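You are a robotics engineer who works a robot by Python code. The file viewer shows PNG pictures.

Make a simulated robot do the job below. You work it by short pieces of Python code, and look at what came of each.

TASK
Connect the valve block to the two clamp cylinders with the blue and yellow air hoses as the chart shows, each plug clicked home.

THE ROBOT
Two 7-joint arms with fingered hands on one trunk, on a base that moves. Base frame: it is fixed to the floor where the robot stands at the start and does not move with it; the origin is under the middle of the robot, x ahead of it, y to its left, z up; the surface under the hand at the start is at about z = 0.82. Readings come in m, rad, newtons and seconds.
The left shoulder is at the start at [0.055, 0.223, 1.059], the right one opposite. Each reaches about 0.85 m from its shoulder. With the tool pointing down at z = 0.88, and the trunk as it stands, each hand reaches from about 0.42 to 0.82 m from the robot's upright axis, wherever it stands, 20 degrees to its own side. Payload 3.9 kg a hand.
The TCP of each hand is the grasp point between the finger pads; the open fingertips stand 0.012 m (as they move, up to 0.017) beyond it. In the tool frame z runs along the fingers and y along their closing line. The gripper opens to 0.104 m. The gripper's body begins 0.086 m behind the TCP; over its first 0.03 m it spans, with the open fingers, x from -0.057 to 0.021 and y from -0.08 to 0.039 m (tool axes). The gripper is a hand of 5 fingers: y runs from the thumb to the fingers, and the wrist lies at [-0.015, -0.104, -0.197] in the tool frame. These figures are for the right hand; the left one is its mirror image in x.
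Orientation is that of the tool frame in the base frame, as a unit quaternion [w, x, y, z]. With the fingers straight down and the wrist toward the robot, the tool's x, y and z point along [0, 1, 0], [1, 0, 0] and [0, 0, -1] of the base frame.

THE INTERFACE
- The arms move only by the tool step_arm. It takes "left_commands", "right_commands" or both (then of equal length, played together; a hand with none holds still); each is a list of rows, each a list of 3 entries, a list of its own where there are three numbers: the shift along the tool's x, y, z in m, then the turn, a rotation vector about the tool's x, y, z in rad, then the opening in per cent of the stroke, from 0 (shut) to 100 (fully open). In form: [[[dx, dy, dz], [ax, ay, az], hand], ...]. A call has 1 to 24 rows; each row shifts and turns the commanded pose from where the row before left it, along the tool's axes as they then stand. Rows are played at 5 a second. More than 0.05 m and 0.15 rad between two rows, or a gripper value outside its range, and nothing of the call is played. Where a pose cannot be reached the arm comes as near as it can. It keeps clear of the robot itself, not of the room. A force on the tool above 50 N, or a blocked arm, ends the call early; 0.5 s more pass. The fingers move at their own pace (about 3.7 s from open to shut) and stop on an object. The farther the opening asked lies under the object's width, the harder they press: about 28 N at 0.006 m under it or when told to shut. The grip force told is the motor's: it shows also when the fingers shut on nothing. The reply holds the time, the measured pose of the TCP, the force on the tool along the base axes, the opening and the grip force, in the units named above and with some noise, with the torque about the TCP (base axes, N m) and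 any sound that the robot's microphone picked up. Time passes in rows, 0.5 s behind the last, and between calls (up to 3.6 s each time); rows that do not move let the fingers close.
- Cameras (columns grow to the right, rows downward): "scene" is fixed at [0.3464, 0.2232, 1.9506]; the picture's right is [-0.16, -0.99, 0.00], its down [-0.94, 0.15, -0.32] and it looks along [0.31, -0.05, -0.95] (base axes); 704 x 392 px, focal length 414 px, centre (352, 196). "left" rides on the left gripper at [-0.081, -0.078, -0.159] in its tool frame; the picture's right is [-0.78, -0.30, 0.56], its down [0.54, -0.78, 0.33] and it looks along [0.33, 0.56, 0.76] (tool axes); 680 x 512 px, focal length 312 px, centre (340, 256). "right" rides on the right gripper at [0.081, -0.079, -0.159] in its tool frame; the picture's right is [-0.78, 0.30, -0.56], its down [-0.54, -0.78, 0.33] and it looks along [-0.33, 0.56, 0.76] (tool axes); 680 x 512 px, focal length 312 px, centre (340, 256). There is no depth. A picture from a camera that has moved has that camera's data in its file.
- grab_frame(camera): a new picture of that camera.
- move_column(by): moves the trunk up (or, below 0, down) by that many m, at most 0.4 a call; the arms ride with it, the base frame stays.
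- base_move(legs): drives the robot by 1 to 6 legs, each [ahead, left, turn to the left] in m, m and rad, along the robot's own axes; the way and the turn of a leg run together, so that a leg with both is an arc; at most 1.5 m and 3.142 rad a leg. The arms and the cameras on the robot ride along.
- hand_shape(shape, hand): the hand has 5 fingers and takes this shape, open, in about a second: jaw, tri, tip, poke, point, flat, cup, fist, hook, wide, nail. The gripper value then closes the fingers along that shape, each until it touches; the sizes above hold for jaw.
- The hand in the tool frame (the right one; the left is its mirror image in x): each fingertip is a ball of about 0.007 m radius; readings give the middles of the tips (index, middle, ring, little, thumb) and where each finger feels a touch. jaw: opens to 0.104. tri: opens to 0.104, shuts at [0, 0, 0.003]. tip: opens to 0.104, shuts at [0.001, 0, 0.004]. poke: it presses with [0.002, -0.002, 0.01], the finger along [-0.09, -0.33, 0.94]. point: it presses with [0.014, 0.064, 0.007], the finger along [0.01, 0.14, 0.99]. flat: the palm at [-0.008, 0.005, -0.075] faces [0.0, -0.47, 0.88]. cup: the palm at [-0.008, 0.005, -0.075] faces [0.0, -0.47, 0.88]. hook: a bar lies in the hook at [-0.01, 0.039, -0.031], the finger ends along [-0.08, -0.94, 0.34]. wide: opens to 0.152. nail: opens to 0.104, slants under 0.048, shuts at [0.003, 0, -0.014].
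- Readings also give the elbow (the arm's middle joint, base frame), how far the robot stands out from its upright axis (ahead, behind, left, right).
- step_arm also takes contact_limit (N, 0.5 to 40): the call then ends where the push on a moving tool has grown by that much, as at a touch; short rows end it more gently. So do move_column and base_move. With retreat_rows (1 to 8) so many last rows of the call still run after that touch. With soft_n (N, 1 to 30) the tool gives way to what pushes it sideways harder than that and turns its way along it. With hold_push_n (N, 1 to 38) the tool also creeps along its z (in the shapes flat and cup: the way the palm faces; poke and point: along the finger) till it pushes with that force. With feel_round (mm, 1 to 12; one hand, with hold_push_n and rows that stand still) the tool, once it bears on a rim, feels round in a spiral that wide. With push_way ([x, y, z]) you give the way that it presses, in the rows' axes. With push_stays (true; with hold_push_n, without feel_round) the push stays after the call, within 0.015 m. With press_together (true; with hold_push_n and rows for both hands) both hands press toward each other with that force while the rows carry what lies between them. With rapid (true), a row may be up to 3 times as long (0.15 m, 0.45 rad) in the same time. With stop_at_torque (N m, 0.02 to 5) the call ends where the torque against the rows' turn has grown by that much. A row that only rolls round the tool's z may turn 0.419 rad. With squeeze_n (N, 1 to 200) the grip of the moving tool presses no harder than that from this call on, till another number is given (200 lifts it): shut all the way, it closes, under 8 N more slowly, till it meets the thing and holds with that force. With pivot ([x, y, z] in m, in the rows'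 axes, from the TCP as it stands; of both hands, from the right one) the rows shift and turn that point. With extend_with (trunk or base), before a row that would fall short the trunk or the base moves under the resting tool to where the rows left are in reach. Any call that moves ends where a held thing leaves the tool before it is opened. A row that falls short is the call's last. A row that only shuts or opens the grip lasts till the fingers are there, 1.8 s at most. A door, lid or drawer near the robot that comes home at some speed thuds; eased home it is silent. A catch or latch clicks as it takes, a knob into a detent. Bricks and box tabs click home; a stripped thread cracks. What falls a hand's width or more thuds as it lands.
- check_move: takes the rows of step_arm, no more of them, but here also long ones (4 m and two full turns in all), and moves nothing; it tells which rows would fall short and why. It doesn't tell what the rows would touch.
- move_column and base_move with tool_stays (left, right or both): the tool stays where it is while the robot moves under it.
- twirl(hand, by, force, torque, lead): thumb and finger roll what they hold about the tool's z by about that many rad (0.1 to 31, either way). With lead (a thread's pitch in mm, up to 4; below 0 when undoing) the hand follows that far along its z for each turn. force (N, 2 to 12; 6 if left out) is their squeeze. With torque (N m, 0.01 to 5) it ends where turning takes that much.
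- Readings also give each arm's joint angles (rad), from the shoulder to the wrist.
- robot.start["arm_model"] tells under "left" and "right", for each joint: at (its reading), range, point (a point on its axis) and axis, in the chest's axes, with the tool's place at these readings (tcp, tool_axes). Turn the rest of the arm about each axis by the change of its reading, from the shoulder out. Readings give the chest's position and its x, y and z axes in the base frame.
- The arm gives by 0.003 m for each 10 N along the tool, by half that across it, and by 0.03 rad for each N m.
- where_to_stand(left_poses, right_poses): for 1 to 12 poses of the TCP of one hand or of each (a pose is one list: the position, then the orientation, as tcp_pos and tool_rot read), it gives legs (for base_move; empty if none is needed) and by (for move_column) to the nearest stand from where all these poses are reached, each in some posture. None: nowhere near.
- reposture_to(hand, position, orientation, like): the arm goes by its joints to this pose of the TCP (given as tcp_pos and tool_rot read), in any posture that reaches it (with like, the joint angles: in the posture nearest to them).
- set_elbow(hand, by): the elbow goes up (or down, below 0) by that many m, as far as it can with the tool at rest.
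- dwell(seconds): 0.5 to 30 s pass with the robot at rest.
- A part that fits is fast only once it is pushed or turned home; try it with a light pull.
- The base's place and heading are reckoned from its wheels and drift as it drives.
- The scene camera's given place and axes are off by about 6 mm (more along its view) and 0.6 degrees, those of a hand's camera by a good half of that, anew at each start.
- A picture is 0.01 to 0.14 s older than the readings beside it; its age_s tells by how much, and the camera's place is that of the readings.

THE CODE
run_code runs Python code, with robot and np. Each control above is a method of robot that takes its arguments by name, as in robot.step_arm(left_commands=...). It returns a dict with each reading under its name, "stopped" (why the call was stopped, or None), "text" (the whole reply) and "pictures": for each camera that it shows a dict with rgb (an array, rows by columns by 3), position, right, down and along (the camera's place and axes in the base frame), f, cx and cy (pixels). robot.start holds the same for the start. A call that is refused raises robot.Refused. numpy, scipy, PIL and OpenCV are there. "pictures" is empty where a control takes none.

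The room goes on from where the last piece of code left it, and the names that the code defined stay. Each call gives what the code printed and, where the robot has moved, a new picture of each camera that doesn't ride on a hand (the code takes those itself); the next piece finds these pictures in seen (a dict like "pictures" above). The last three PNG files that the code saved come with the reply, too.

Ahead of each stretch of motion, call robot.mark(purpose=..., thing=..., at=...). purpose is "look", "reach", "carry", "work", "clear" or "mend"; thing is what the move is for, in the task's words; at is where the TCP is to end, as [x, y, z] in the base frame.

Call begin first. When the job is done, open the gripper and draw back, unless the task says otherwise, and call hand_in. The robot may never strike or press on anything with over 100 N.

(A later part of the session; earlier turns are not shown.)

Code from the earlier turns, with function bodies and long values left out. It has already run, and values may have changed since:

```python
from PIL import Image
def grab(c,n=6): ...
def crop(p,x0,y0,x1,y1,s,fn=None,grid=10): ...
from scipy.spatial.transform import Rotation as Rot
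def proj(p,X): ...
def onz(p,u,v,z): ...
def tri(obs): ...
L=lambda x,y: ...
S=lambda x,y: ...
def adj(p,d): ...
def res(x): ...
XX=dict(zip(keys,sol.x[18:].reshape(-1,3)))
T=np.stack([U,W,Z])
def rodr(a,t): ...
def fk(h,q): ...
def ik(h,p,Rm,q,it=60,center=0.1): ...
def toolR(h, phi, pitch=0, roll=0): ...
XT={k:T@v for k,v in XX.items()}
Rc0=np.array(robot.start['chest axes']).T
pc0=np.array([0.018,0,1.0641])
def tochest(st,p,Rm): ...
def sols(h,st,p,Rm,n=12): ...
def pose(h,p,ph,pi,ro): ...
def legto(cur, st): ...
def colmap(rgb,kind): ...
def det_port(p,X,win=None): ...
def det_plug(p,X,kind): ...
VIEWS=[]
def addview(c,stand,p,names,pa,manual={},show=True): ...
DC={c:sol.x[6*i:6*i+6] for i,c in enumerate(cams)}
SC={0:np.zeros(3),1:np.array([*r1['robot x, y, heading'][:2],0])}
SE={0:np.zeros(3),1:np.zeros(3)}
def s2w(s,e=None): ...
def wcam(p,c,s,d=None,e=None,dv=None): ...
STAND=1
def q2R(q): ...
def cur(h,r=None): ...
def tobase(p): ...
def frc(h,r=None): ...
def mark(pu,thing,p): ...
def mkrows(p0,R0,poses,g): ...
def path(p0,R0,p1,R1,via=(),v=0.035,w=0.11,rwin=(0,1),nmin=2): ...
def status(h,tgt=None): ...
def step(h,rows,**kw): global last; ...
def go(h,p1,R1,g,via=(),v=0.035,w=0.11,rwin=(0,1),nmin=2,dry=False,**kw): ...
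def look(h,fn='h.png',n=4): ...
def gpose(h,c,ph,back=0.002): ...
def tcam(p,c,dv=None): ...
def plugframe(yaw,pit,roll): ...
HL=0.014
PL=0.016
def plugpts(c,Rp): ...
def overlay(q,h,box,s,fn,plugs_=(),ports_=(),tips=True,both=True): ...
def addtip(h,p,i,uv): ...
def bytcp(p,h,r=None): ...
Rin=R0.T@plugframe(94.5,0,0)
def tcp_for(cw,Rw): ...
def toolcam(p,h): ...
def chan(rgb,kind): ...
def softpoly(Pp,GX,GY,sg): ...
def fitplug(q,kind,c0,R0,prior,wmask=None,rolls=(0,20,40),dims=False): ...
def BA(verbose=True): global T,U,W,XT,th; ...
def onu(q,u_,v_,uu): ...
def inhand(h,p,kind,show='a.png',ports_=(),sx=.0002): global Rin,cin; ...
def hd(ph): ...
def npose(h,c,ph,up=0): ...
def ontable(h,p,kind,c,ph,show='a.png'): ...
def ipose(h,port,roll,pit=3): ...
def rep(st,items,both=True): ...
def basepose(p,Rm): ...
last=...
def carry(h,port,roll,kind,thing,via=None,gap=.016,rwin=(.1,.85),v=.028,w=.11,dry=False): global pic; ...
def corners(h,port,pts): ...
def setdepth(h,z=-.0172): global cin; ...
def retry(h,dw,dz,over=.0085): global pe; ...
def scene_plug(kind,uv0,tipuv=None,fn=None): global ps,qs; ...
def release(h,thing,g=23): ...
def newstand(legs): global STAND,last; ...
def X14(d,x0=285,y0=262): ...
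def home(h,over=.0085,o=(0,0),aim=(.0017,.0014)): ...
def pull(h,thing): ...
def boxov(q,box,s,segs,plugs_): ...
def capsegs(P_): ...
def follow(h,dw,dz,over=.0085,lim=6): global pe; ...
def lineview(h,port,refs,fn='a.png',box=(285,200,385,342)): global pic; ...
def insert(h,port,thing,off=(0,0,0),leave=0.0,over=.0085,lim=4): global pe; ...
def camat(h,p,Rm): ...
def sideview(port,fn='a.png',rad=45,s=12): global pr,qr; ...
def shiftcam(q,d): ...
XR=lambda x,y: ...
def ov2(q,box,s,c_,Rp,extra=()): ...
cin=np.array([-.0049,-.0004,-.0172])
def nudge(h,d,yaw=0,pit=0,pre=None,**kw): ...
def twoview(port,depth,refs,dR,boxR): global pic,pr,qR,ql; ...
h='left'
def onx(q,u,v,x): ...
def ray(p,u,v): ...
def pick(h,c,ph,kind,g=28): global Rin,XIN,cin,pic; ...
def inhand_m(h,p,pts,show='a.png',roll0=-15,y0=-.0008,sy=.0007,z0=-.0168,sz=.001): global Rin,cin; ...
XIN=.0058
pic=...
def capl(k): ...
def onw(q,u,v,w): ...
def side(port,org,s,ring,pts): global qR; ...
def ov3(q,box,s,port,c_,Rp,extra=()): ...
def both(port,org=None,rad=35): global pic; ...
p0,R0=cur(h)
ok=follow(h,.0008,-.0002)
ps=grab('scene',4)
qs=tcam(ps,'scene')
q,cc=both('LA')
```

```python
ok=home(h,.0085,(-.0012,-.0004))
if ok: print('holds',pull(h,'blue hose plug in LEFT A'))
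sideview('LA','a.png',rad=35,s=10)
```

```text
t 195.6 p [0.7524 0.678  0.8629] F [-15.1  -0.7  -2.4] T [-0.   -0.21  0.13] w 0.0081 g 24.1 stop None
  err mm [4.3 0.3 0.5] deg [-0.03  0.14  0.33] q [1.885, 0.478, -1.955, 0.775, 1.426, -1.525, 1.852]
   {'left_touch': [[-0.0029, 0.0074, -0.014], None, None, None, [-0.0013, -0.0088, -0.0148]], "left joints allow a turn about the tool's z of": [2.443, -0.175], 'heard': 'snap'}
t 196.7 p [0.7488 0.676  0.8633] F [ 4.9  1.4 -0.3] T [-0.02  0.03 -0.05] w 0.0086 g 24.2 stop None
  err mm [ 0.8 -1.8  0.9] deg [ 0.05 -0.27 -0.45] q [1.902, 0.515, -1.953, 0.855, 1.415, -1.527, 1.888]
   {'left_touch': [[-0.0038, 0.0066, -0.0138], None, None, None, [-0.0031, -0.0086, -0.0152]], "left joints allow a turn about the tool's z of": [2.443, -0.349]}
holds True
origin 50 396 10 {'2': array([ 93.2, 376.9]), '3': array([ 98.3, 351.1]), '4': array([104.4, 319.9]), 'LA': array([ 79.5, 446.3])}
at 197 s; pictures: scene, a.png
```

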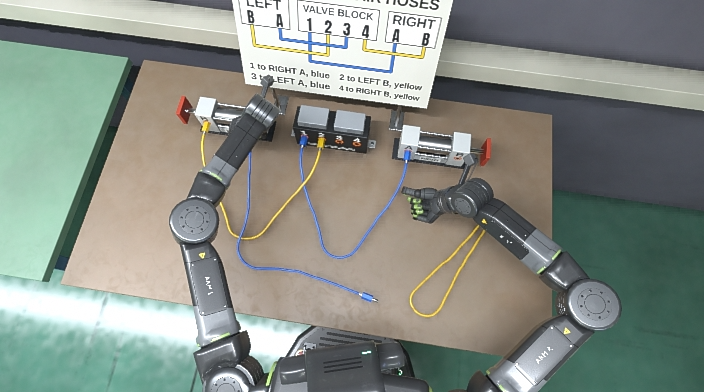

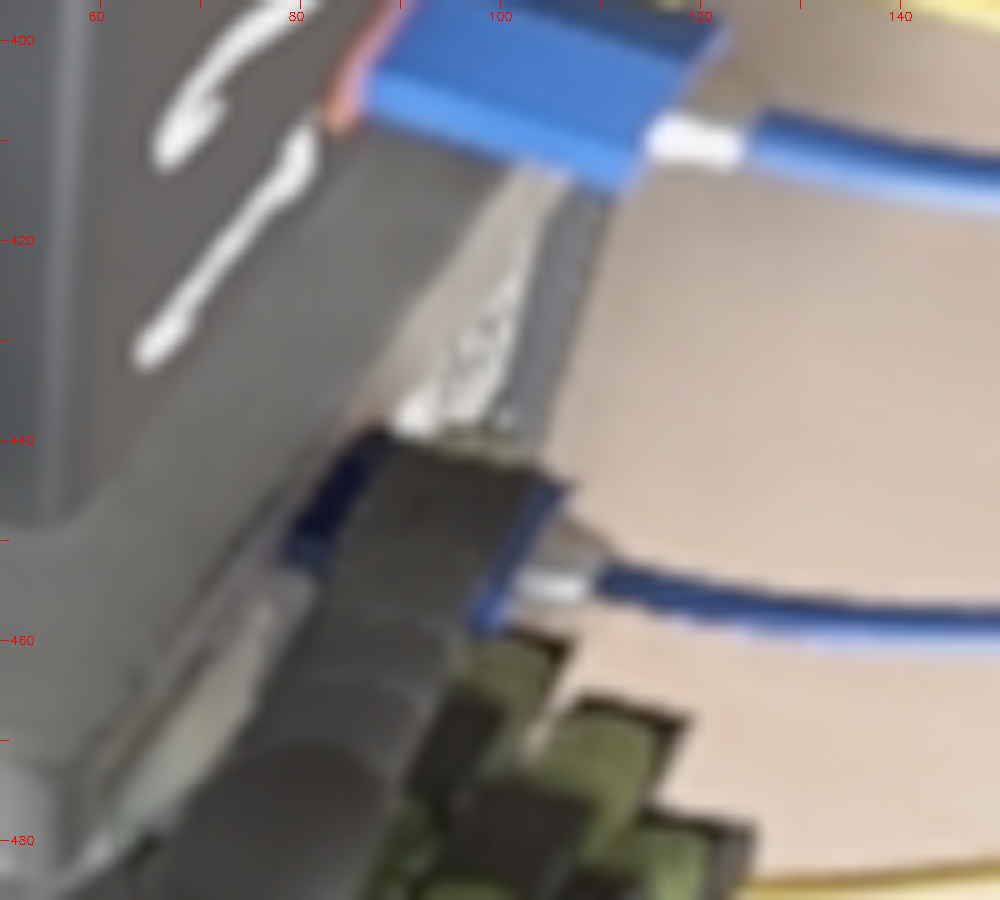

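```python
c4,uv4=scene_plug('b',(367,297));print(c4,uv4);crop(ps,340,280,390,315,20,'a.png')
print(last['right_joint angles'],{k:last[k] for k in last if 'stands' in k or 'chest' in k or 'trunk' in k or 'column' in k})
go(h,*npose(h,c4,-102,0),28,via=[[.72,.68,.93],[.5,.45,.95]],v=.05,w=.14,dry=True)
p3,R3=ipose(h,'3',5,4);go(h,p3+[.004,0,0],R3,28,via=[[.70,.68,.90],[.68,.45,.9]],v=.05,dry=True);print(p3)
```

```text
[0.3597 0.2954 0.83  ] [367.1848 297.272 ]
[1.943, 0.75, -1.824, 1.689, -1.148, 0.974, -0.632] {'trunk travel left (down, up)': [-0.184, 0.208], 'stands out': [0.695, 0.419, 0.44, 0.506], 'chest position': [0.1773, 0.2594, 1.0672], 'chest axes': [[0.9352, -0.3176, -0.1566], [0.3215, 0.9469, -0.0004], [0.1484, -0.0499, 0.9877]]}
15 left hand would fall short: row 12, 13 (row 12: joint 4 at its end (1 is at the shoulder); short by 0.011 m and 0.035 rad; the last pose is in reach with the trunk moved by 0.05 m; with extend_with the robot looks for a place from which the rows are in reach)
left fingertips at the last pose, as now bent (base frame): [[0.433, 0.159, 0.827], [0.429, 0.18, 0.869], [0.436, 0.195, 0.875], [0.442, 0.207, 0.878], [0.411, 0.171, 0.828]]
8 every row is in reach
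left fingertips at the last pose, as now bent (base frame): [[0.85, 0.176, 0.876], [0.833, 0.172, 0.92], [0.817, 0.176, 0.926], [0.805, 0.18, 0.93], [0.843, 0.153, 0.879]]
[0.7552 0.4337 0.8632]
at 197 s; pictures: scene, a.png
```

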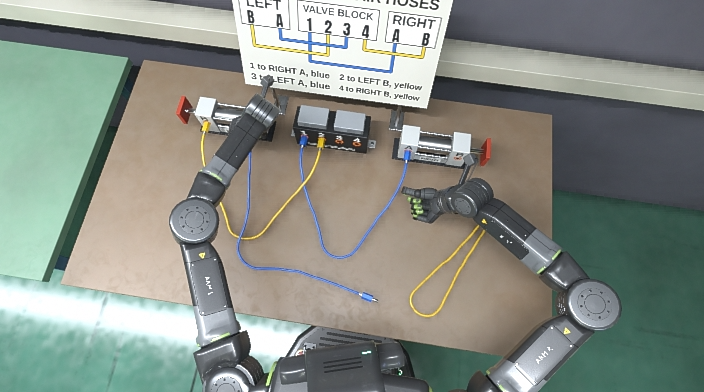

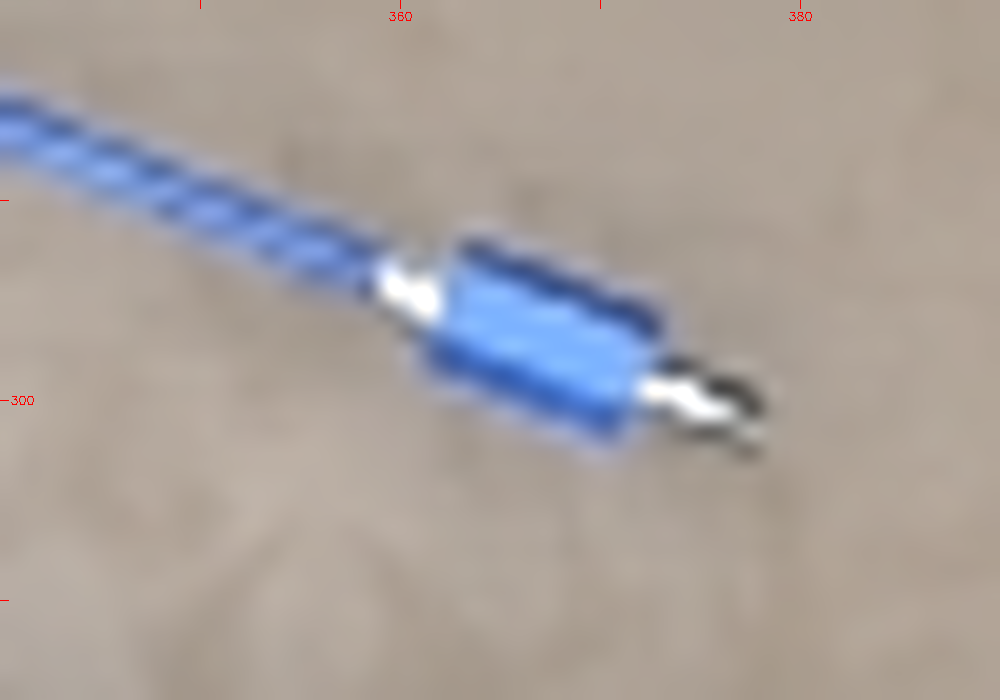

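```python
d_=onz(qs,378,301.3,.83)-onz(qs,359,294,.83);ph4=np.degrees(np.arctan2(d_[1],d_[0]));print(ph4)
Rz,t=s2w(STAND);pcn=T@(Rz@np.array(last['chest position'])+t);Rcn=T@Rz@np.array(last['chest axes']).T;print(pcn,pc0,np.round(Rcn,3),Rc0)
xy=T@(Rz@np.array([*last['robot x, y, heading'][:2],0])+t);print(xy)
for st in [(.078,.312,0,0),(.078,.312,0,.05),(.10,.312,0,.08),(.10,.312,0,0),(.10,.36,0,0),(.105,.35,0,0),(.105,.38,0,0),(.10,.40,-8,0)]:
    print('stand',st)
    for n,(p,Rm),sd in [('hover',npose(h,c4,ph4,.03),[1.9,.2,-1.9,2.4,.9,-1.4,2.2]),('pick',npose(h,c4,ph4),[1.9,.2,-1.9,2.4,.9,-1.4,2.2]),('p2',ipose(h,'2',5,4),[1.8,0.4,-1.7,1.2,1.1,-1.7,2.2]),('p3',ipose(h,'3',5,2),[1.8,0.4,-1.7,1.2,1.1,-1.7,2.2])]:
        pp,RR,Rc,pc=tochest(st,p,Rm);q_,e,m=ik(h,pp,RR,sd,150,.3);P_=fk(h,q_)[2]
        print('  ',n,'e %.4f m %.2f'%(e,m),np.round(q_,2),'wrist',np.round(Rc@P_[5]+pc,3),'d',round(np.linalg.norm(P_[5]-P_[1]),3))
```

```text
-101.78848995477952
[0.0969 0.3063 1.0672] [0.018  0.     1.0641] [[ 0.988 -0.004  0.157]
 [ 0.004  1.     0.001]
 [-0.157 -0.     0.988]] [[ 0.9876  0.      0.1569]
 [-0.0002  1.      0.0013]
 [-0.1569 -0.0013  0.9876]]
[0.0794 0.3086 0.    ]
stand (0.078, 0.312, 0, 0)
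   hover e 0.0217 m 0.00 [ 1.91  0.2  -1.79  2.51  0.91 -1.63  2.24] wrist [0.275 0.348 1.036] d 0.234
   pick e 0.0135 m 0.00 [ 1.76  0.2  -1.85  2.51  0.76 -1.7   2.2 ] wrist [0.27  0.351 1.005] d 0.234
   p2 e 0.0000 m 0.23 [ 1.79  0.09 -1.72  0.68  1.21 -1.78  2.13] wrist [0.726 0.397 1.067] d 0.607
   p3 e 0.0000 m 0.19 [ 1.74 -0.12 -1.56  0.37  1.05 -1.81  2.01] wrist [0.733 0.347 1.068] d 0.627
stand (0.078, 0.312, 0, 0.05)
   hover e 0.0048 m 0.00 [ 1.64  0.22 -1.86  2.51  0.65 -1.74  2.14] wrist [0.266 0.354 1.035] d 0.234
   pick e 0.0000 m 0.03 [ 1.42  0.27 -1.84  2.49  0.47 -1.8   1.99] wrist [0.263 0.356 1.006] d 0.242
   p2 e 0.0000 m 0.27 [ 1.68  0.09 -1.64  0.66  1.1  -1.74  2.15] wrist [0.726 0.397 1.067] d 0.609
   p3 e 0.0000 m 0.25 [ 1.64 -0.14 -1.47  0.34  0.93 -1.75  2.02] wrist [0.733 0.347 1.068] d 0.628
stand (0.1, 0.312, 0, 0.08)
   hover e 0.0045 m 0.00 [ 1.44  0.2  -1.9   2.51  0.48 -1.86  2.1 ] wrist [0.265 0.354 1.035] d 0.234
   pick e 0.0000 m 0.04 [ 0.51  0.29 -1.32  2.47 -0.17 -1.91  1.13] wrist [0.263 0.356 1.006] d 0.246
   p2 e 0.0000 m 0.28 [ 1.65  0.17 -1.7   0.85  1.14 -1.73  2.28] wrist [0.726 0.397 1.067] d 0.59
   p3 e 0.0000 m 0.24 [ 1.63  0.   -1.66  0.65  1.12 -1.76  2.22] wrist [0.733 0.347 1.068] d 0.61
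stand (0.1, 0.312, 0, 0)
   hover e 0.0411 m 0.00 [ 1.94  0.12 -1.8   2.51  0.95 -1.66  2.35] wrist [0.283 0.338 1.036] d 0.234
   pick e 0.0324 m 0.00 [ 1.78  0.12 -1.87  2.51  0.79 -1.74  2.31] wrist [0.279 0.342 1.002] d 0.234
   p2 e 0.0000 m 0.23 [ 1.85  0.18 -1.82  0.89  1.33 -1.78  2.26] wrist [0.726 0.397 1.067] d 0.586
   p3 e 0.0000 m 0.18 [ 1.82  0.01 -1.79  0.7   1.33 -1.82  2.21] wrist [0.733 0.347 1.068] d 0.606
stand (0.1, 0.36, 0, 0)
   hover e 0.0000 m 0.06 [ 1.96 -0.03 -1.78  2.46  1.   -1.64  2.37] wrist [0.263 0.356 1.036] d 0.25
   pick e 0.0000 m 0.07 [ 1.81 -0.03 -1.84  2.44  0.86 -1.71  2.34] wrist [0.263 0.356 1.006] d 0.255
   p2 e 0.0000 m 0.20 [ 1.83  0.05 -1.8   0.77  1.33 -1.8   2.26] wrist [0.726 0.397 1.067] d 0.599
   p3 e 0.0000 m 0.15 [ 1.77 -0.16 -1.67  0.47  1.2  -1.85  2.15] wrist [0.733 0.347 1.068] d 0.622
stand (0.105, 0.35, 0, 0)
   hover e 0.0000 m 0.02 [ 1.96 -0.02 -1.78  2.49  1.   -1.65  2.39] wrist [0.263 0.356 1.036] d 0.239
   pick e 0.0000 m 0.03 [ 1.81 -0.02 -1.85  2.48  0.85 -1.72  2.36] wrist [0.263 0.356 1.006] d 0.244
   p2 e 0.0000 m 0.21 [ 1.85  0.09 -1.82  0.84  1.36 -1.8   2.29] wrist [0.726 0.397 1.067] d 0.591
   p3 e 0.0000 m 0.16 [ 1.8  -0.09 -1.75  0.6   1.3  -1.85  2.21] wrist [0.733 0.347 1.068] d 0.614
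stand (0.105, 0.38, 0, 0)
   hover e 0.0000 m 0.11 [ 1.97 -0.1  -1.76  2.4   1.02 -1.64  2.38] wrist [0.263 0.356 1.036] d 0.267
   pick e 0.0000 m 0.13 [ 1.82 -0.1  -1.83  2.38  0.89 -1.71  2.35] wrist [0.263 0.356 1.006] d 0.271
   p2 e 0.0000 m 0.19 [ 1.83  0.   -1.8   0.75  1.34 -1.82  2.29] wrist [0.726 0.397 1.067] d 0.601
   p3 e 0.0000 m 0.14 [ 1.76 -0.23 -1.63  0.4   1.16 -1.86  2.14] wrist [0.733 0.347 1.068] d 0.625
stand (0.1, 0.4, -8, 0)
   hover e 0.0000 m 0.12 [ 1.99 -0.07 -1.78  2.4   1.07 -1.66  2.48] wrist [0.263 0.356 1.036] d 0.268
   pick e 0.0000 m 0.13 [ 1.85 -0.07 -1.84  2.38  0.94 -1.73  2.46] wrist [0.263 0.356 1.006] d 0.272
   p2 e 0.0000 m 0.19 [ 1.88  0.19 -1.89  0.93  1.45 -1.81  2.42] wrist [0.726 0.397 1.067] d 0.581
   p3 e 0.0000 m 0.14 [ 1.83  0.01 -1.83  0.69  1.41 -1.87  2.33] wrist [0.733 0.347 1.068] d 0.607
at 197 s; pictures: none, as the robot has not moved
```

```python
def chk(h,poses,st):
    Rb=Rot.from_euler('z',-st[2],degrees=True).as_matrix()
    pz=[(Rb@(np.array(p)-[st[0],st[1],0])+[xy[0],xy[1],-(st[3] if len(st)>3 else 0)],Rb@Rm) for p,Rm in poses]
    return robot.check_move(**{h+'_commands':mkrows(*cur(h),pz,28)})['text'].split('\n')[0][:260]
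p3,R3=ipose(h,'3',5,2)
seq=[([.66,.66,.93],toolR(h,-5,4,8)),([.5,.45,.94],toolR(h,-55,5,4)),([.40,.33,.89],toolR(h,-95,6,0)),npose(h,c4,ph4,.03),npose(h,c4,ph4,-.004),npose(h,c4+[.005,0,0],ph4,.05),([.44,.32,.94],toolR(h,-75,5,0)),([.56,.39,.96],toolR(h,-30,5,3)),([.66,.43,.9],R3),(p3+[.003,0,0],R3)]
for st in [(.105,.37,0),(.10,.37,0),(.105,.38,0),(.095,.36,0),(.105,.37,0,.05),(.10,.40,-8),(xy[0],xy[1],0,.06)]:
    print(st,chk(h,seq,st))
y3=np.array([.635,0,.83]);y4=np.array([.625,-.02,.83]);hr='right'
for roll in (25,32):
  p4,R4=ipose(hr,'4',roll,2);pB,RB_=ipose(hr,'RB',8,2)
  seqr=[([.6,.1,.92],toolR(hr,-10,5,30)),npose(hr,y3-[.06,0,0],-20,.02),npose(hr,y3+[0,.03,0],-15,0),([.62,.2,.96],toolR(hr,0,5,15)),([.67,.38,.9],R4),(p4+[.003,0,0],R4),([.62,.2,.96],toolR(hr,0,5,15)),npose(hr,y4+[.02,.12,0],0,0),(pB,RB_)]
  for st in [(.105,.37,0),(.105,.40,0),(.10,.50,0)]: print(roll,st,chk(hr,seqr,st))
  for st in [(.105,.37,0),(.105,.40,0),(.10,.50,0)]:
    pp,RR,Rc,pc=tochest(st,p4,R4);q_,e,m=ik(hr,pp,RR,[1.9,0.4,-1.9,1.2,-1.9,1.5,-0.9],150,.3);P_=fk(hr,q_)[2]
    print('  ',st,'e %.4f m %.2f'%(e,m),np.round(q_,2),'wrist',np.round(Rc@P_[5]+pc,3),'d',round(np.linalg.norm(P_[5]-P_[1]),3))
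```

```text
(0.105, 0.37, 0) every row is in reach
(0.1, 0.37, 0) every row is in reach
(0.105, 0.38, 0) every row is in reach
(0.095, 0.36, 0) every row is in reach
(0.105, 0.37, 0, 0.05) every row is in reach
(0.1, 0.4, -8) every row is in reach
(np.float64(0.07937672074056878), np.float64(0.3085984939090017), 0, 0.06) left hand would fall short: row 4, 6 (row 4: joint 4 at its end (1 is at the shoulder); short by 0.068 m and 0.122 rad; another posture of the arm reaches the last pose; with extend_with the robot looks for a place from which the rows are in reach)
25 (0.105, 0.37, 0) every row is in reach
25 (0.105, 0.4, 0) every row is in reach
25 (0.1, 0.5, 0) every row is in reach
   (0.105, 0.37, 0) e 0.0000 m 0.14 [ 1.8  -0.26 -1.69  0.34 -1.61  1.68 -0.96] wrist [0.733 0.404 1.087] d 0.628
   (0.105, 0.4, 0) e 0.0000 m 0.29 [ 1.83 -0.11 -1.75  0.57 -1.54  1.66 -0.89] wrist [0.733 0.404 1.087] d 0.616
   (0.1, 0.5, 0) e 0.0000 m 0.39 [ 1.87  0.18 -1.8   0.85 -1.52  1.62 -0.9 ] wrist [0.733 0.404 1.087] d 0.591
32 (0.105, 0.37, 0) every row is in reach
32 (0.105, 0.4, 0) every row is in reach
32 (0.1, 0.5, 0) every row is in reach
   (0.105, 0.37, 0) e 0.0000 m 0.27 [ 1.81 -0.13 -1.69  0.54 -1.5   1.61 -0.89] wrist [0.733 0.379 1.088] d 0.618
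   (0.105, 0.4, 0) e 0.0000 m 0.38 [ 1.83 -0.02 -1.72  0.68 -1.48  1.59 -0.86] wrist [0.733 0.379 1.088] d 0.607
   (0.1, 0.5, 0) e 0.0000 m 0.44 [ 1.85  0.24 -1.75  0.89 -1.47  1.56 -0.92] wrist [0.733 0.379 1.088] d 0.586
at 197 s; pictures: scene
```

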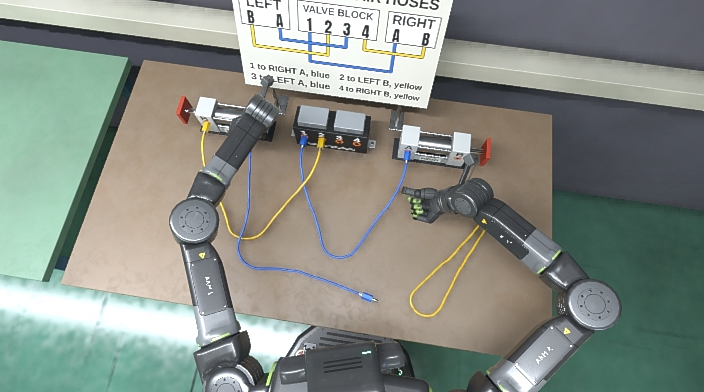

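```python
def newstand(legs,**kw):
    global STAND,last
    Rz,t=s2w(STAND);last=robot.base_move(legs=legs,**kw);print(last['stopped'],last['robot x, y, heading'])
    cc=np.array([*last['robot x, y, heading'][:2],0]);e=Rz@cc+t-cc;SC[STAND+1]=cc;SE[STAND+1]=np.array([e[0],e[1],SE[STAND][2]]);STAND+=1
dB=np.array([.025,.058,0]);p1,R1=npose(h,c4,ph4,.032)
p0,R0=cur(h)
mk=lambda p0,R0:mkrows(p0,R0,path(p0,R0,p1-dB,R1,[p0-R0[:,2]*.055+[-.008,0,0],[.66,.62,.94],[.42,.30,.92]],.04,.12,(.12,.95)),28)
rows=mk(p0,R0);ck=robot.check_move(left_commands=rows)['text'].split('\n')[0];print(len(rows),ck)
if 'every row' in ck:
    release(h,'blue hose plug in LEFT A',28)
    mark('reach','other plug of the second blue hose',npose(h,c4,ph4)[0])
    step(h,mk(*cur(h)));status(h,(p1-dB,R1))
    newstand([[dB[0],dB[1],0]],tool_stays='right');status(h,(p1,R1));status('right')
    pic=look(h);c4b,ph4b=ontable(h,pic,'b',c4,ph4,'a.png')
```

```text
20 every row is in reach
t 197.5 p [0.748  0.6758 0.8638] F [-0.6 -0.3  0.2] T [-0.02  0.02  0.01] w 0.0171 g 0.1 stop None
   {"left joints allow a turn about the tool's z of": [2.443, -0.349]}
t 202.2 p [0.3388 0.2394 0.8428] F [-0.2  0.2 -0.9] T [0.02 0.01 0.  ] w 0.0295 g 0.0 stop None
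  err mm [ 2.2 -1.9 -2.7] deg [ 0.32 -0.36  0.15] q [1.991, -0.068, -1.805, 2.429, 1.002, -1.6, 2.391]
   {"left joints allow a turn about the tool's z of": [2.793, -0.698]}
None [0.2001, 0.3096, -0.329]
t 204.4 p [0.3634 0.2973 0.8425] F [-0.8 -0.1  0.9] T [ 0.01 -0.01 -0.04] w 0.0295 g 0.1 stop None
  err mm [ 1.8 -2.1 -3. ] deg [ 0.31 -0.21 -0.01] q [1.993, -0.066, -1.805, 2.429, 1.004, -1.599, 2.388]
t 204.4 p [0.6255 0.2386 0.9057] F [-0.2 -0.8  0.3] T [-0.    0.01  0.  ] w 0.0319 g 0.0 stop None
plug [0.3592 0.2923 0.83  ] moved [-0.6 -3.1 -0. ] yaw -102.0 roll 1.1 cost 238
at 204 s; pictures: scene, h.png, a.png
```

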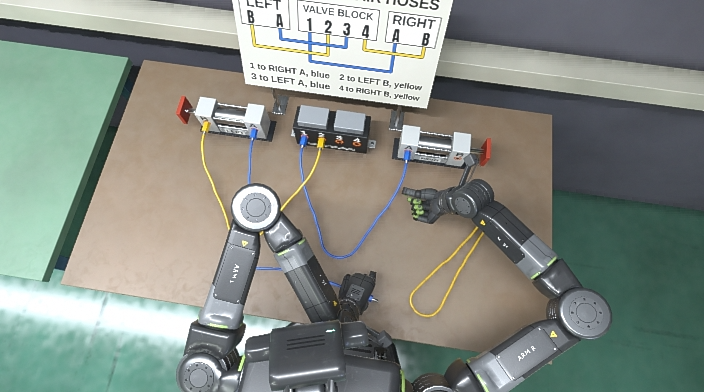

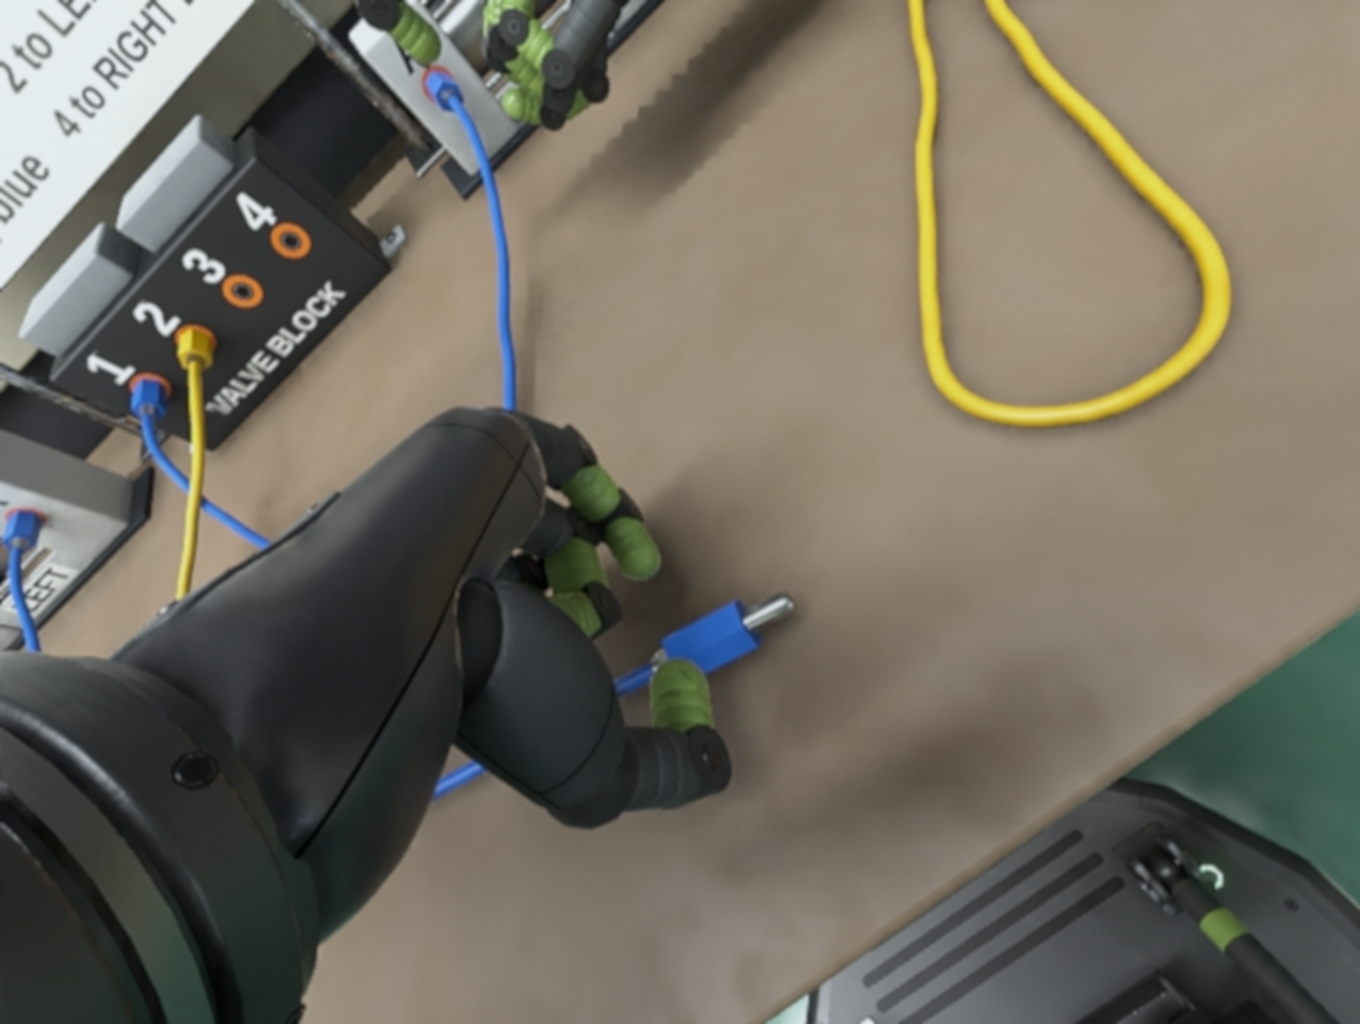

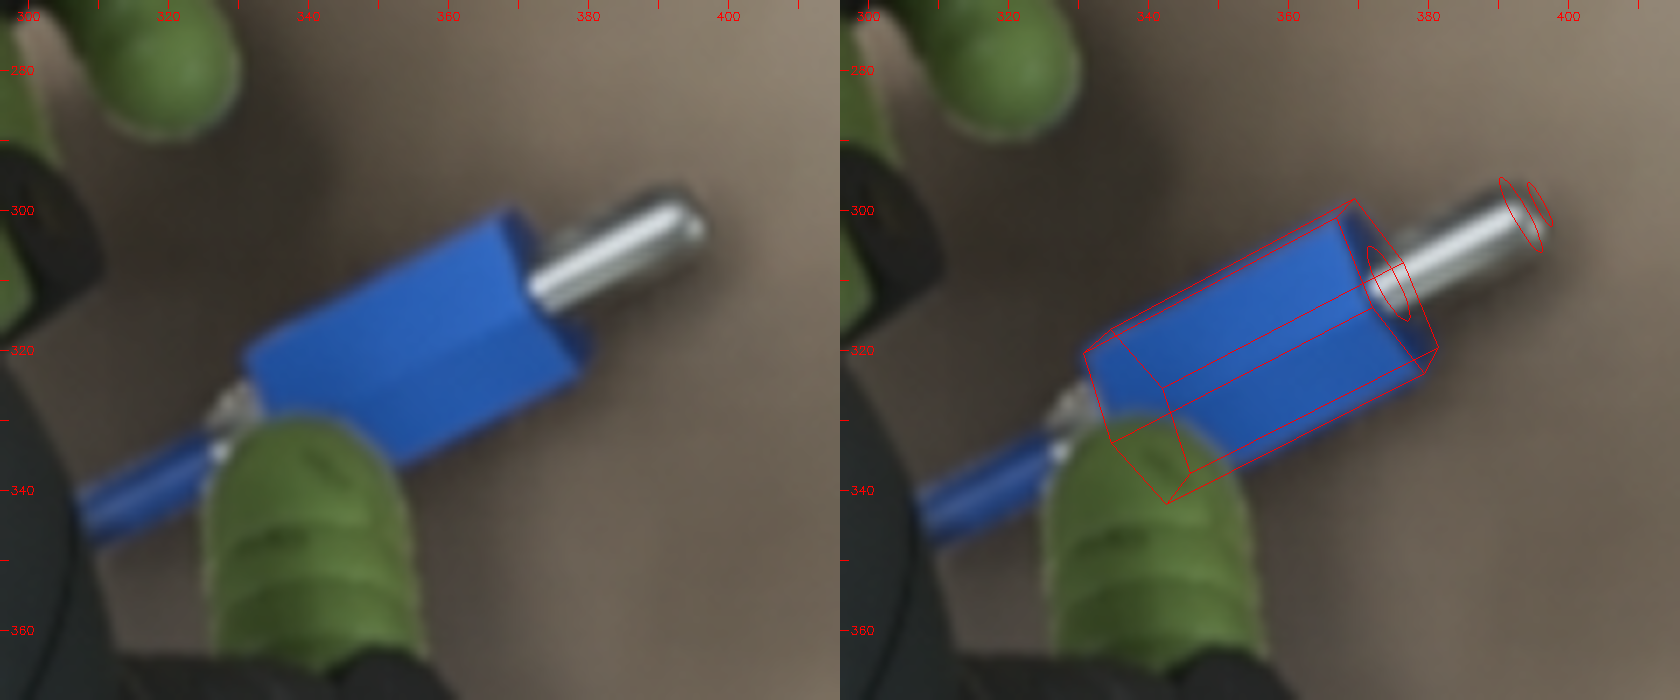

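```python
pbL=bytcp(pic,h);pr=grab('right',8);pbR=bytcp(pr,'right')
def pick(h,c,ph,kind,g=28,up=.0015):
    global cin,Rin,XIN,pic
    s=1 if h=='right' else -1
    p1,R1=npose(h,c,ph,up)
    go(h,p1,R1,g,via=[p1+[0,0,.6*(cur(h)[0][2]-p1[2])]],v=.012)
    p0,R0=cur(h);e=R0.T@((p1-p0)*[1,1,0]);e=e*0.7 if np.linalg.norm(e)>.001 else e*0
    step(h,[[list(e),[0,0,0],g]]+[[[0,0,0],[0,0,0],g]]*4,hold_push_n=4);status(h)
    tc=last.get(h+'_touch') or [None]*5
    if frc(h)[0][2]<2.6 or (tc[0] is None and tc[4] is None):
        step(h,[[[0,0,0],[0,0,0],g]]*3,hold_push_n=4);status(h)
    step(h,[[[0,0,0],[0,0,0],0]],hold_push_n=4,squeeze_n=5);status(h,npose(h,c,ph));print(np.array(last[h+'_fingertips'])[[0,4]])
    p0,R0=cur(h);ci=R0.T@(c-p0);XIN=s*ci[0];print('expected',ci)
    pic=grab(h,4);inhand(h,pic,kind)
o=tcam(pbL,h)['position'];c4c=o+(c4b-o)*(.8288-o[2])/(c4b[2]-o[2]);print(c4c)
pick(h,c4c,ph4b,'b',up=.0005)
```

```text
[0.3598 0.2926 0.8288]
t 206.3 p [0.361  0.297  0.8138] F [-0.2 -0.5  0.2] T [ 0.04 -0.03  0.  ] w 0.0295 g 0.1 stop None
  err mm [-0.7  0.4 -0.2] deg [-0.19 -0.08  0.13] q [1.812, -0.058, -1.85, 2.423, 0.853, -1.7, 2.351]
   {"left joints allow a turn about the tool's z of": [2.967, -0.698]}
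t 207.5 p [0.3612 0.297  0.8132] F [-1.  -1.7  5. ] T [0.05 0.12 0.01] w 0.0291 g 0.1 stop None
   {'left_mean force': [-0.13, 0.29, 3.11], 'left_touch': [None, None, None, None, [0.0013, -0.025, -0.008]], 'right_mean force': [-0.26, 0.03, -0.04], "left joints allow a turn about the tool's z of": [3.142, -0.698]}
t 209.1 p [0.3612 0.2973 0.8127] F [-1.  -0.4  2.8] T [-0.01 -0.   -0.02] w 0.0129 g 5.0 stop None
  err mm [-0.5  0.8 -0.8] deg [-0.27 -0.    0.13] q [1.808, -0.058, -1.855, 2.421, 0.848, -1.696, 2.349]
   {'left_touch': [[-0.0026, 0.0078, -0.0152], None, None, None, [-0.0014, -0.0112, -0.0119]], "left joints allow a turn about the tool's z of": [3.142, -0.698]}
[[-0.0026  0.0126 -0.0141]
 [-0.0032 -0.0149 -0.0152]]
expected [-0.0066 -0.0001 -0.0155]
cin [-0.0069 -0.0008 -0.0158] yaw,pitch,roll in hand [  1.2  -7.2 -51.2] cost 70
  centre [0.3591 0.2925 0.8291] tip [0.3535 0.2631 0.8286] yaw,pitch [-100.7   -0.9]
at 209 s; pictures: scene, a.png
```

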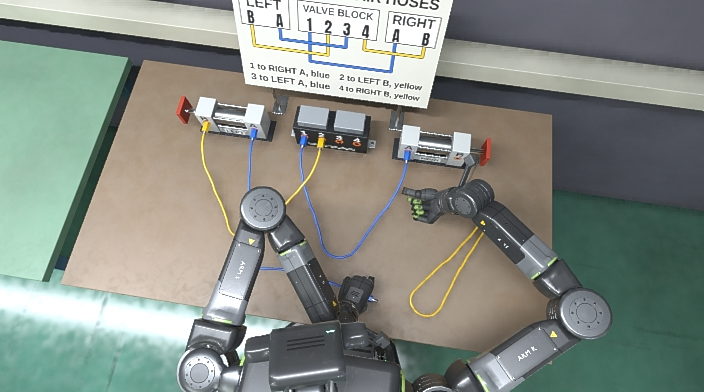

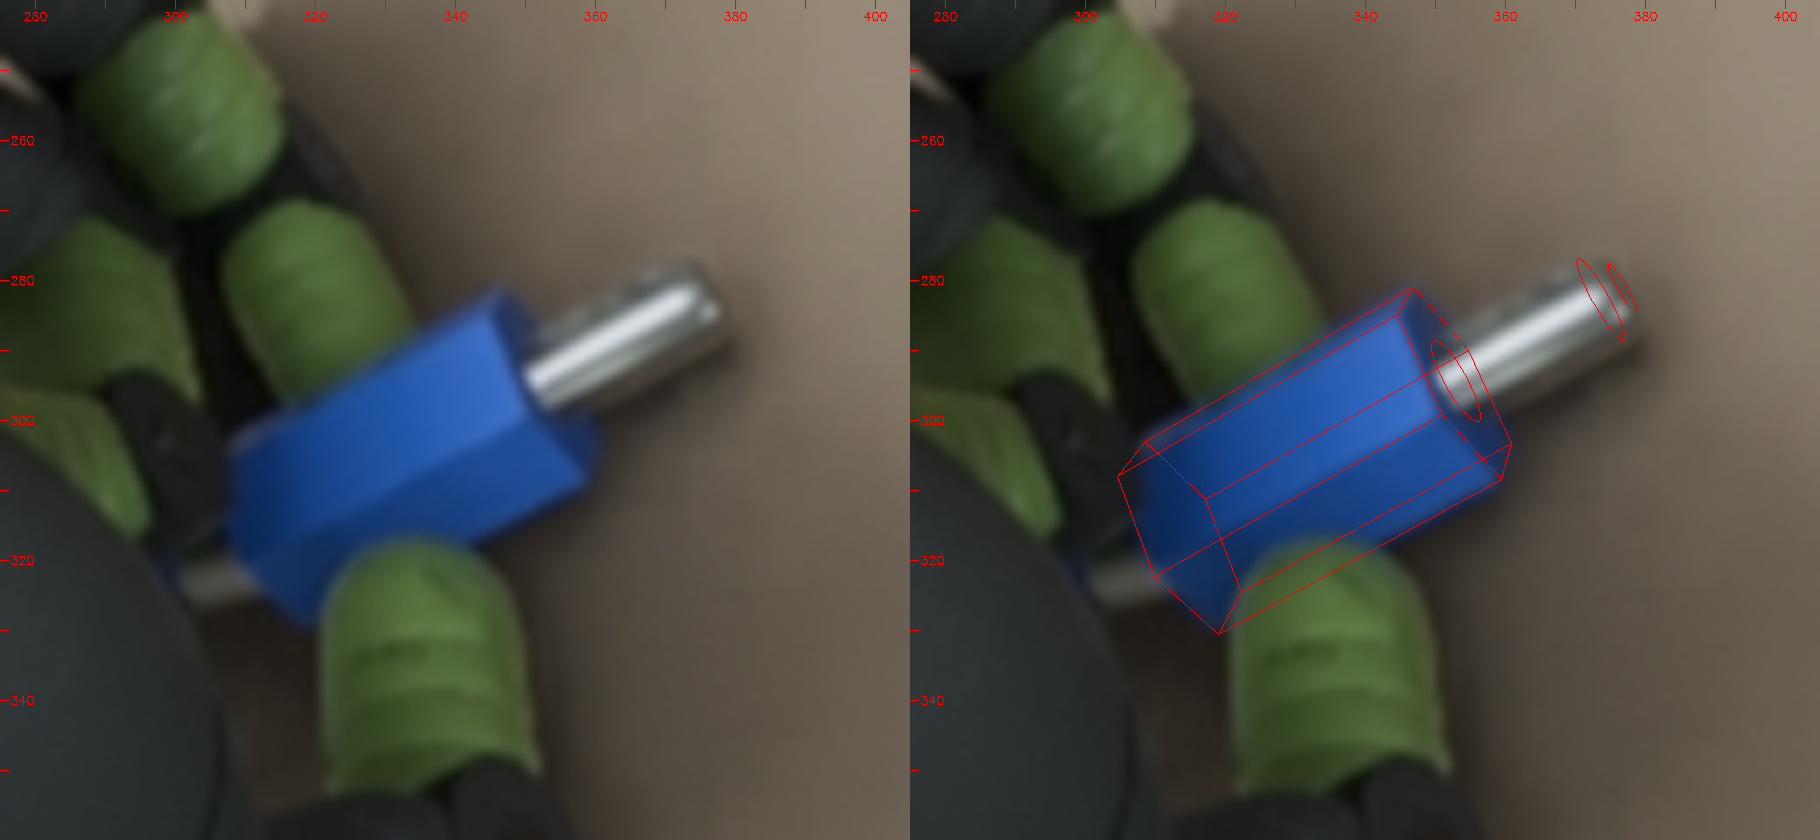

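```python
import copy
sav=copy.deepcopy((DC,SE,XX));nv=len(VIEWS);print(SE[STAND],{k:XT[k] for k in '34'})
addview('left',STAND,pbL,['3','4'],wcam(pbL,'left',STAND))
pb=bytcp(pic,h);addview('left',STAND,pb,['3','4'],wcam(pb,'left',STAND))
addview('right',STAND,pbR,['3','4'],wcam(pbR,'right',STAND))
BA()
sideview('3','a.png')
p0,R0=cur(h)
carry(h,'3',5,'b','x',via=[p0+[.012,0,.085],[.50,.35,.95],[.62,.425,.935]],rwin=(.12,.85),v=.03,dry=True)
```

```text
[0.0108 0.0008 0.0103] {'3': array([0.769 , 0.4352, 0.8805]), '4': array([0.769 , 0.3852, 0.8805])}
left 3 [121.4 145.7] [ 0.6 -0.4] 1.32
left 4 [145.4 120.5] [ 0.7 -0.4] 1.32
left 3 [ 96.5 127.9] [ 1.3 -0.9] 1.3
left 4 [121.8 101.1] [ 1.3 -1. ] 1.29
right 3 [ 98.2 349.6] [ 1.  -2.1] 1.6
right 4 [103.8 318.4] [ 0.8 -2.2] 1.54
cost 38.25602908742885 452 th -18.42383476376002
{'scene': array([-0.0002, -0.0003,  0.0067, -0.0007,  0.0024,  0.0027]), 'left': array([ 0.0029, -0.0029, -0.0071, -0.002 ,  0.0039, -0.0018]), 'right': array([ 0.0006,  0.0002, -0.0008,  0.0051, -0.005 ,  0.0048])}
{0: array([0., 0., 0.]), 1: array([0.0081, 0.007 , 0.006 ]), 2: array([0.0111, 0.0005, 0.0101]), 3: array([0.012 , 0.0045, 0.0073])}
{'LB': array([0.7691, 0.8207, 0.8803]), 'LA': array([0.769 , 0.6807, 0.8804]), '1': array([0.7689, 0.5355, 0.8802]), '2': array([0.7689, 0.4853, 0.8802]), '3': array([0.7689, 0.4352, 0.8802]), '4': array([0.7689, 0.3853, 0.8802]), 'RA': array([0.7691, 0.24  , 0.8802]), 'RB': array([0.7691, 0.0996, 0.8804])}
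plug [0.6655 0.4581 0.8299] dv [-0.      0.0002 -0.0001 -0.0006 -0.0004 -0.0003]
origin 64 293 12 {'2': array([ 92.6, 375.5]), '3': array([ 97.4, 349.6]), '4': array([103.2, 318.3]), 'LA': array([ 79.5, 445.1])}
24 every row is in reach
at 209 s; pictures: scene, a.png
```

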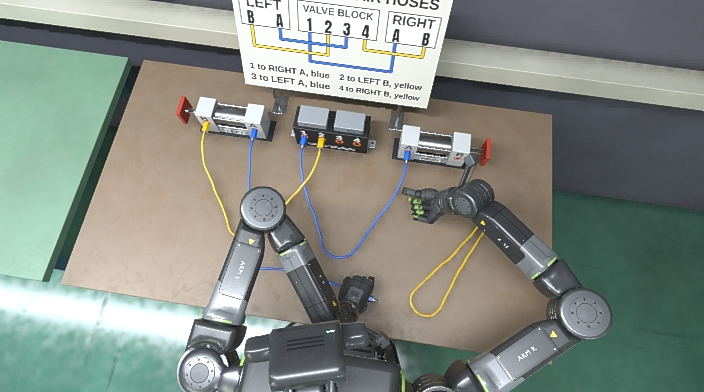

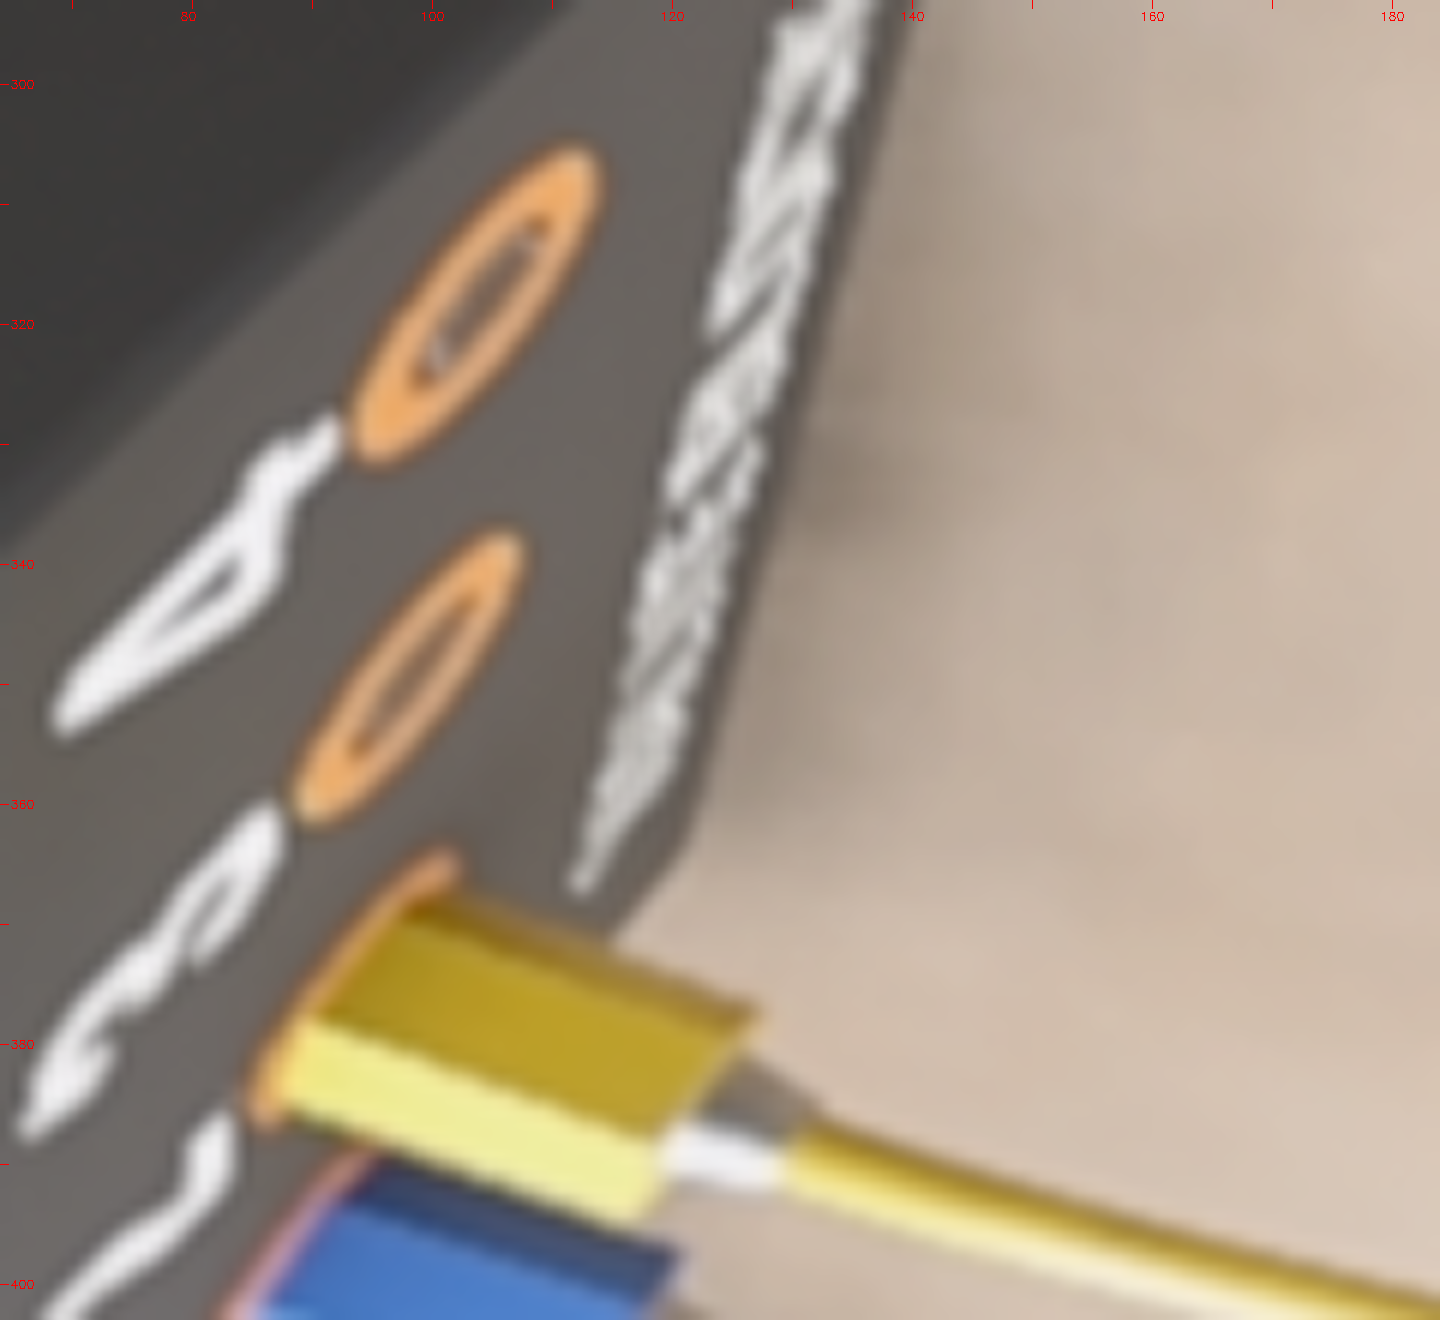

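```python
ok=carry(h,'3',4.5,'b','second blue hose plug to port 3',via=[p0+[.012,0,.085],[.50,.35,.95],[.62,.425,.935]],rwin=(.12,.85),v=.03,gap=.013)
def views(port,refs):
    global pic
    print(np.array(last[h+'_fingertips'])[[0,4]])
    q,cc=both(port);bx=(285,262,395,342)
    crop(q,*bx,14,'c.png')
    Image.fromarray(boxov(q,(240,130,440,380),6,[[XT['1']+[0,.028,.043],XT['4']+[0,-.028,.043]]],[(XT[k]-[.0142,0,0],plugframe(0,0,r_)) for k,r_ in refs]+[(np.array([cc[0],*XT[port][1:]]),plugframe(0,0,13))])).save('b.png')
    if h=='left': sideview(port,'a.png')
if ok: views('3',[('1',4),('2',13)])
```

```text
24 every row is in reach
t 214.4 p [0.7211 0.4338 0.8628] F [-0.4 -0.1 -0.4] T [-0.02 -0.01  0.  ] w 0.0094 g 13.6 stop None
  err mm [1.  0.  0.4] deg [ 0.43  0.02 -0.3 ] q [1.878, -0.044, -1.901, 0.86, 1.487, -1.819, 2.417]
   {'left_touch': [[-0.0043, 0.0075, -0.0152], None, None, None, [-0.003, -0.0091, -0.0138]], "left joints allow a turn about the tool's z of": [3.665, -0.349]}
cin [-0.0072 -0.0007 -0.0157] yaw,pitch,roll in hand [ -0.5  -6.7 -43.4] cost 62
  centre [0.7273 0.4342 0.8789] tip [0.7573 0.4337 0.8772] yaw,pitch [-1.1 -3.2]
port [0.7689 0.4352 0.8802]
[[-0.0044  0.011  -0.0126]
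 [-0.0024 -0.0139 -0.0152]]
origin 65 293 12 {'2': array([ 93.6, 375.8]), '3': array([ 98.4, 349.9]), '4': array([104. , 318.7]), 'LA': array([ 80.7, 445.4])}
at 215 s; pictures: scene, c.png, b.png, a.png
```

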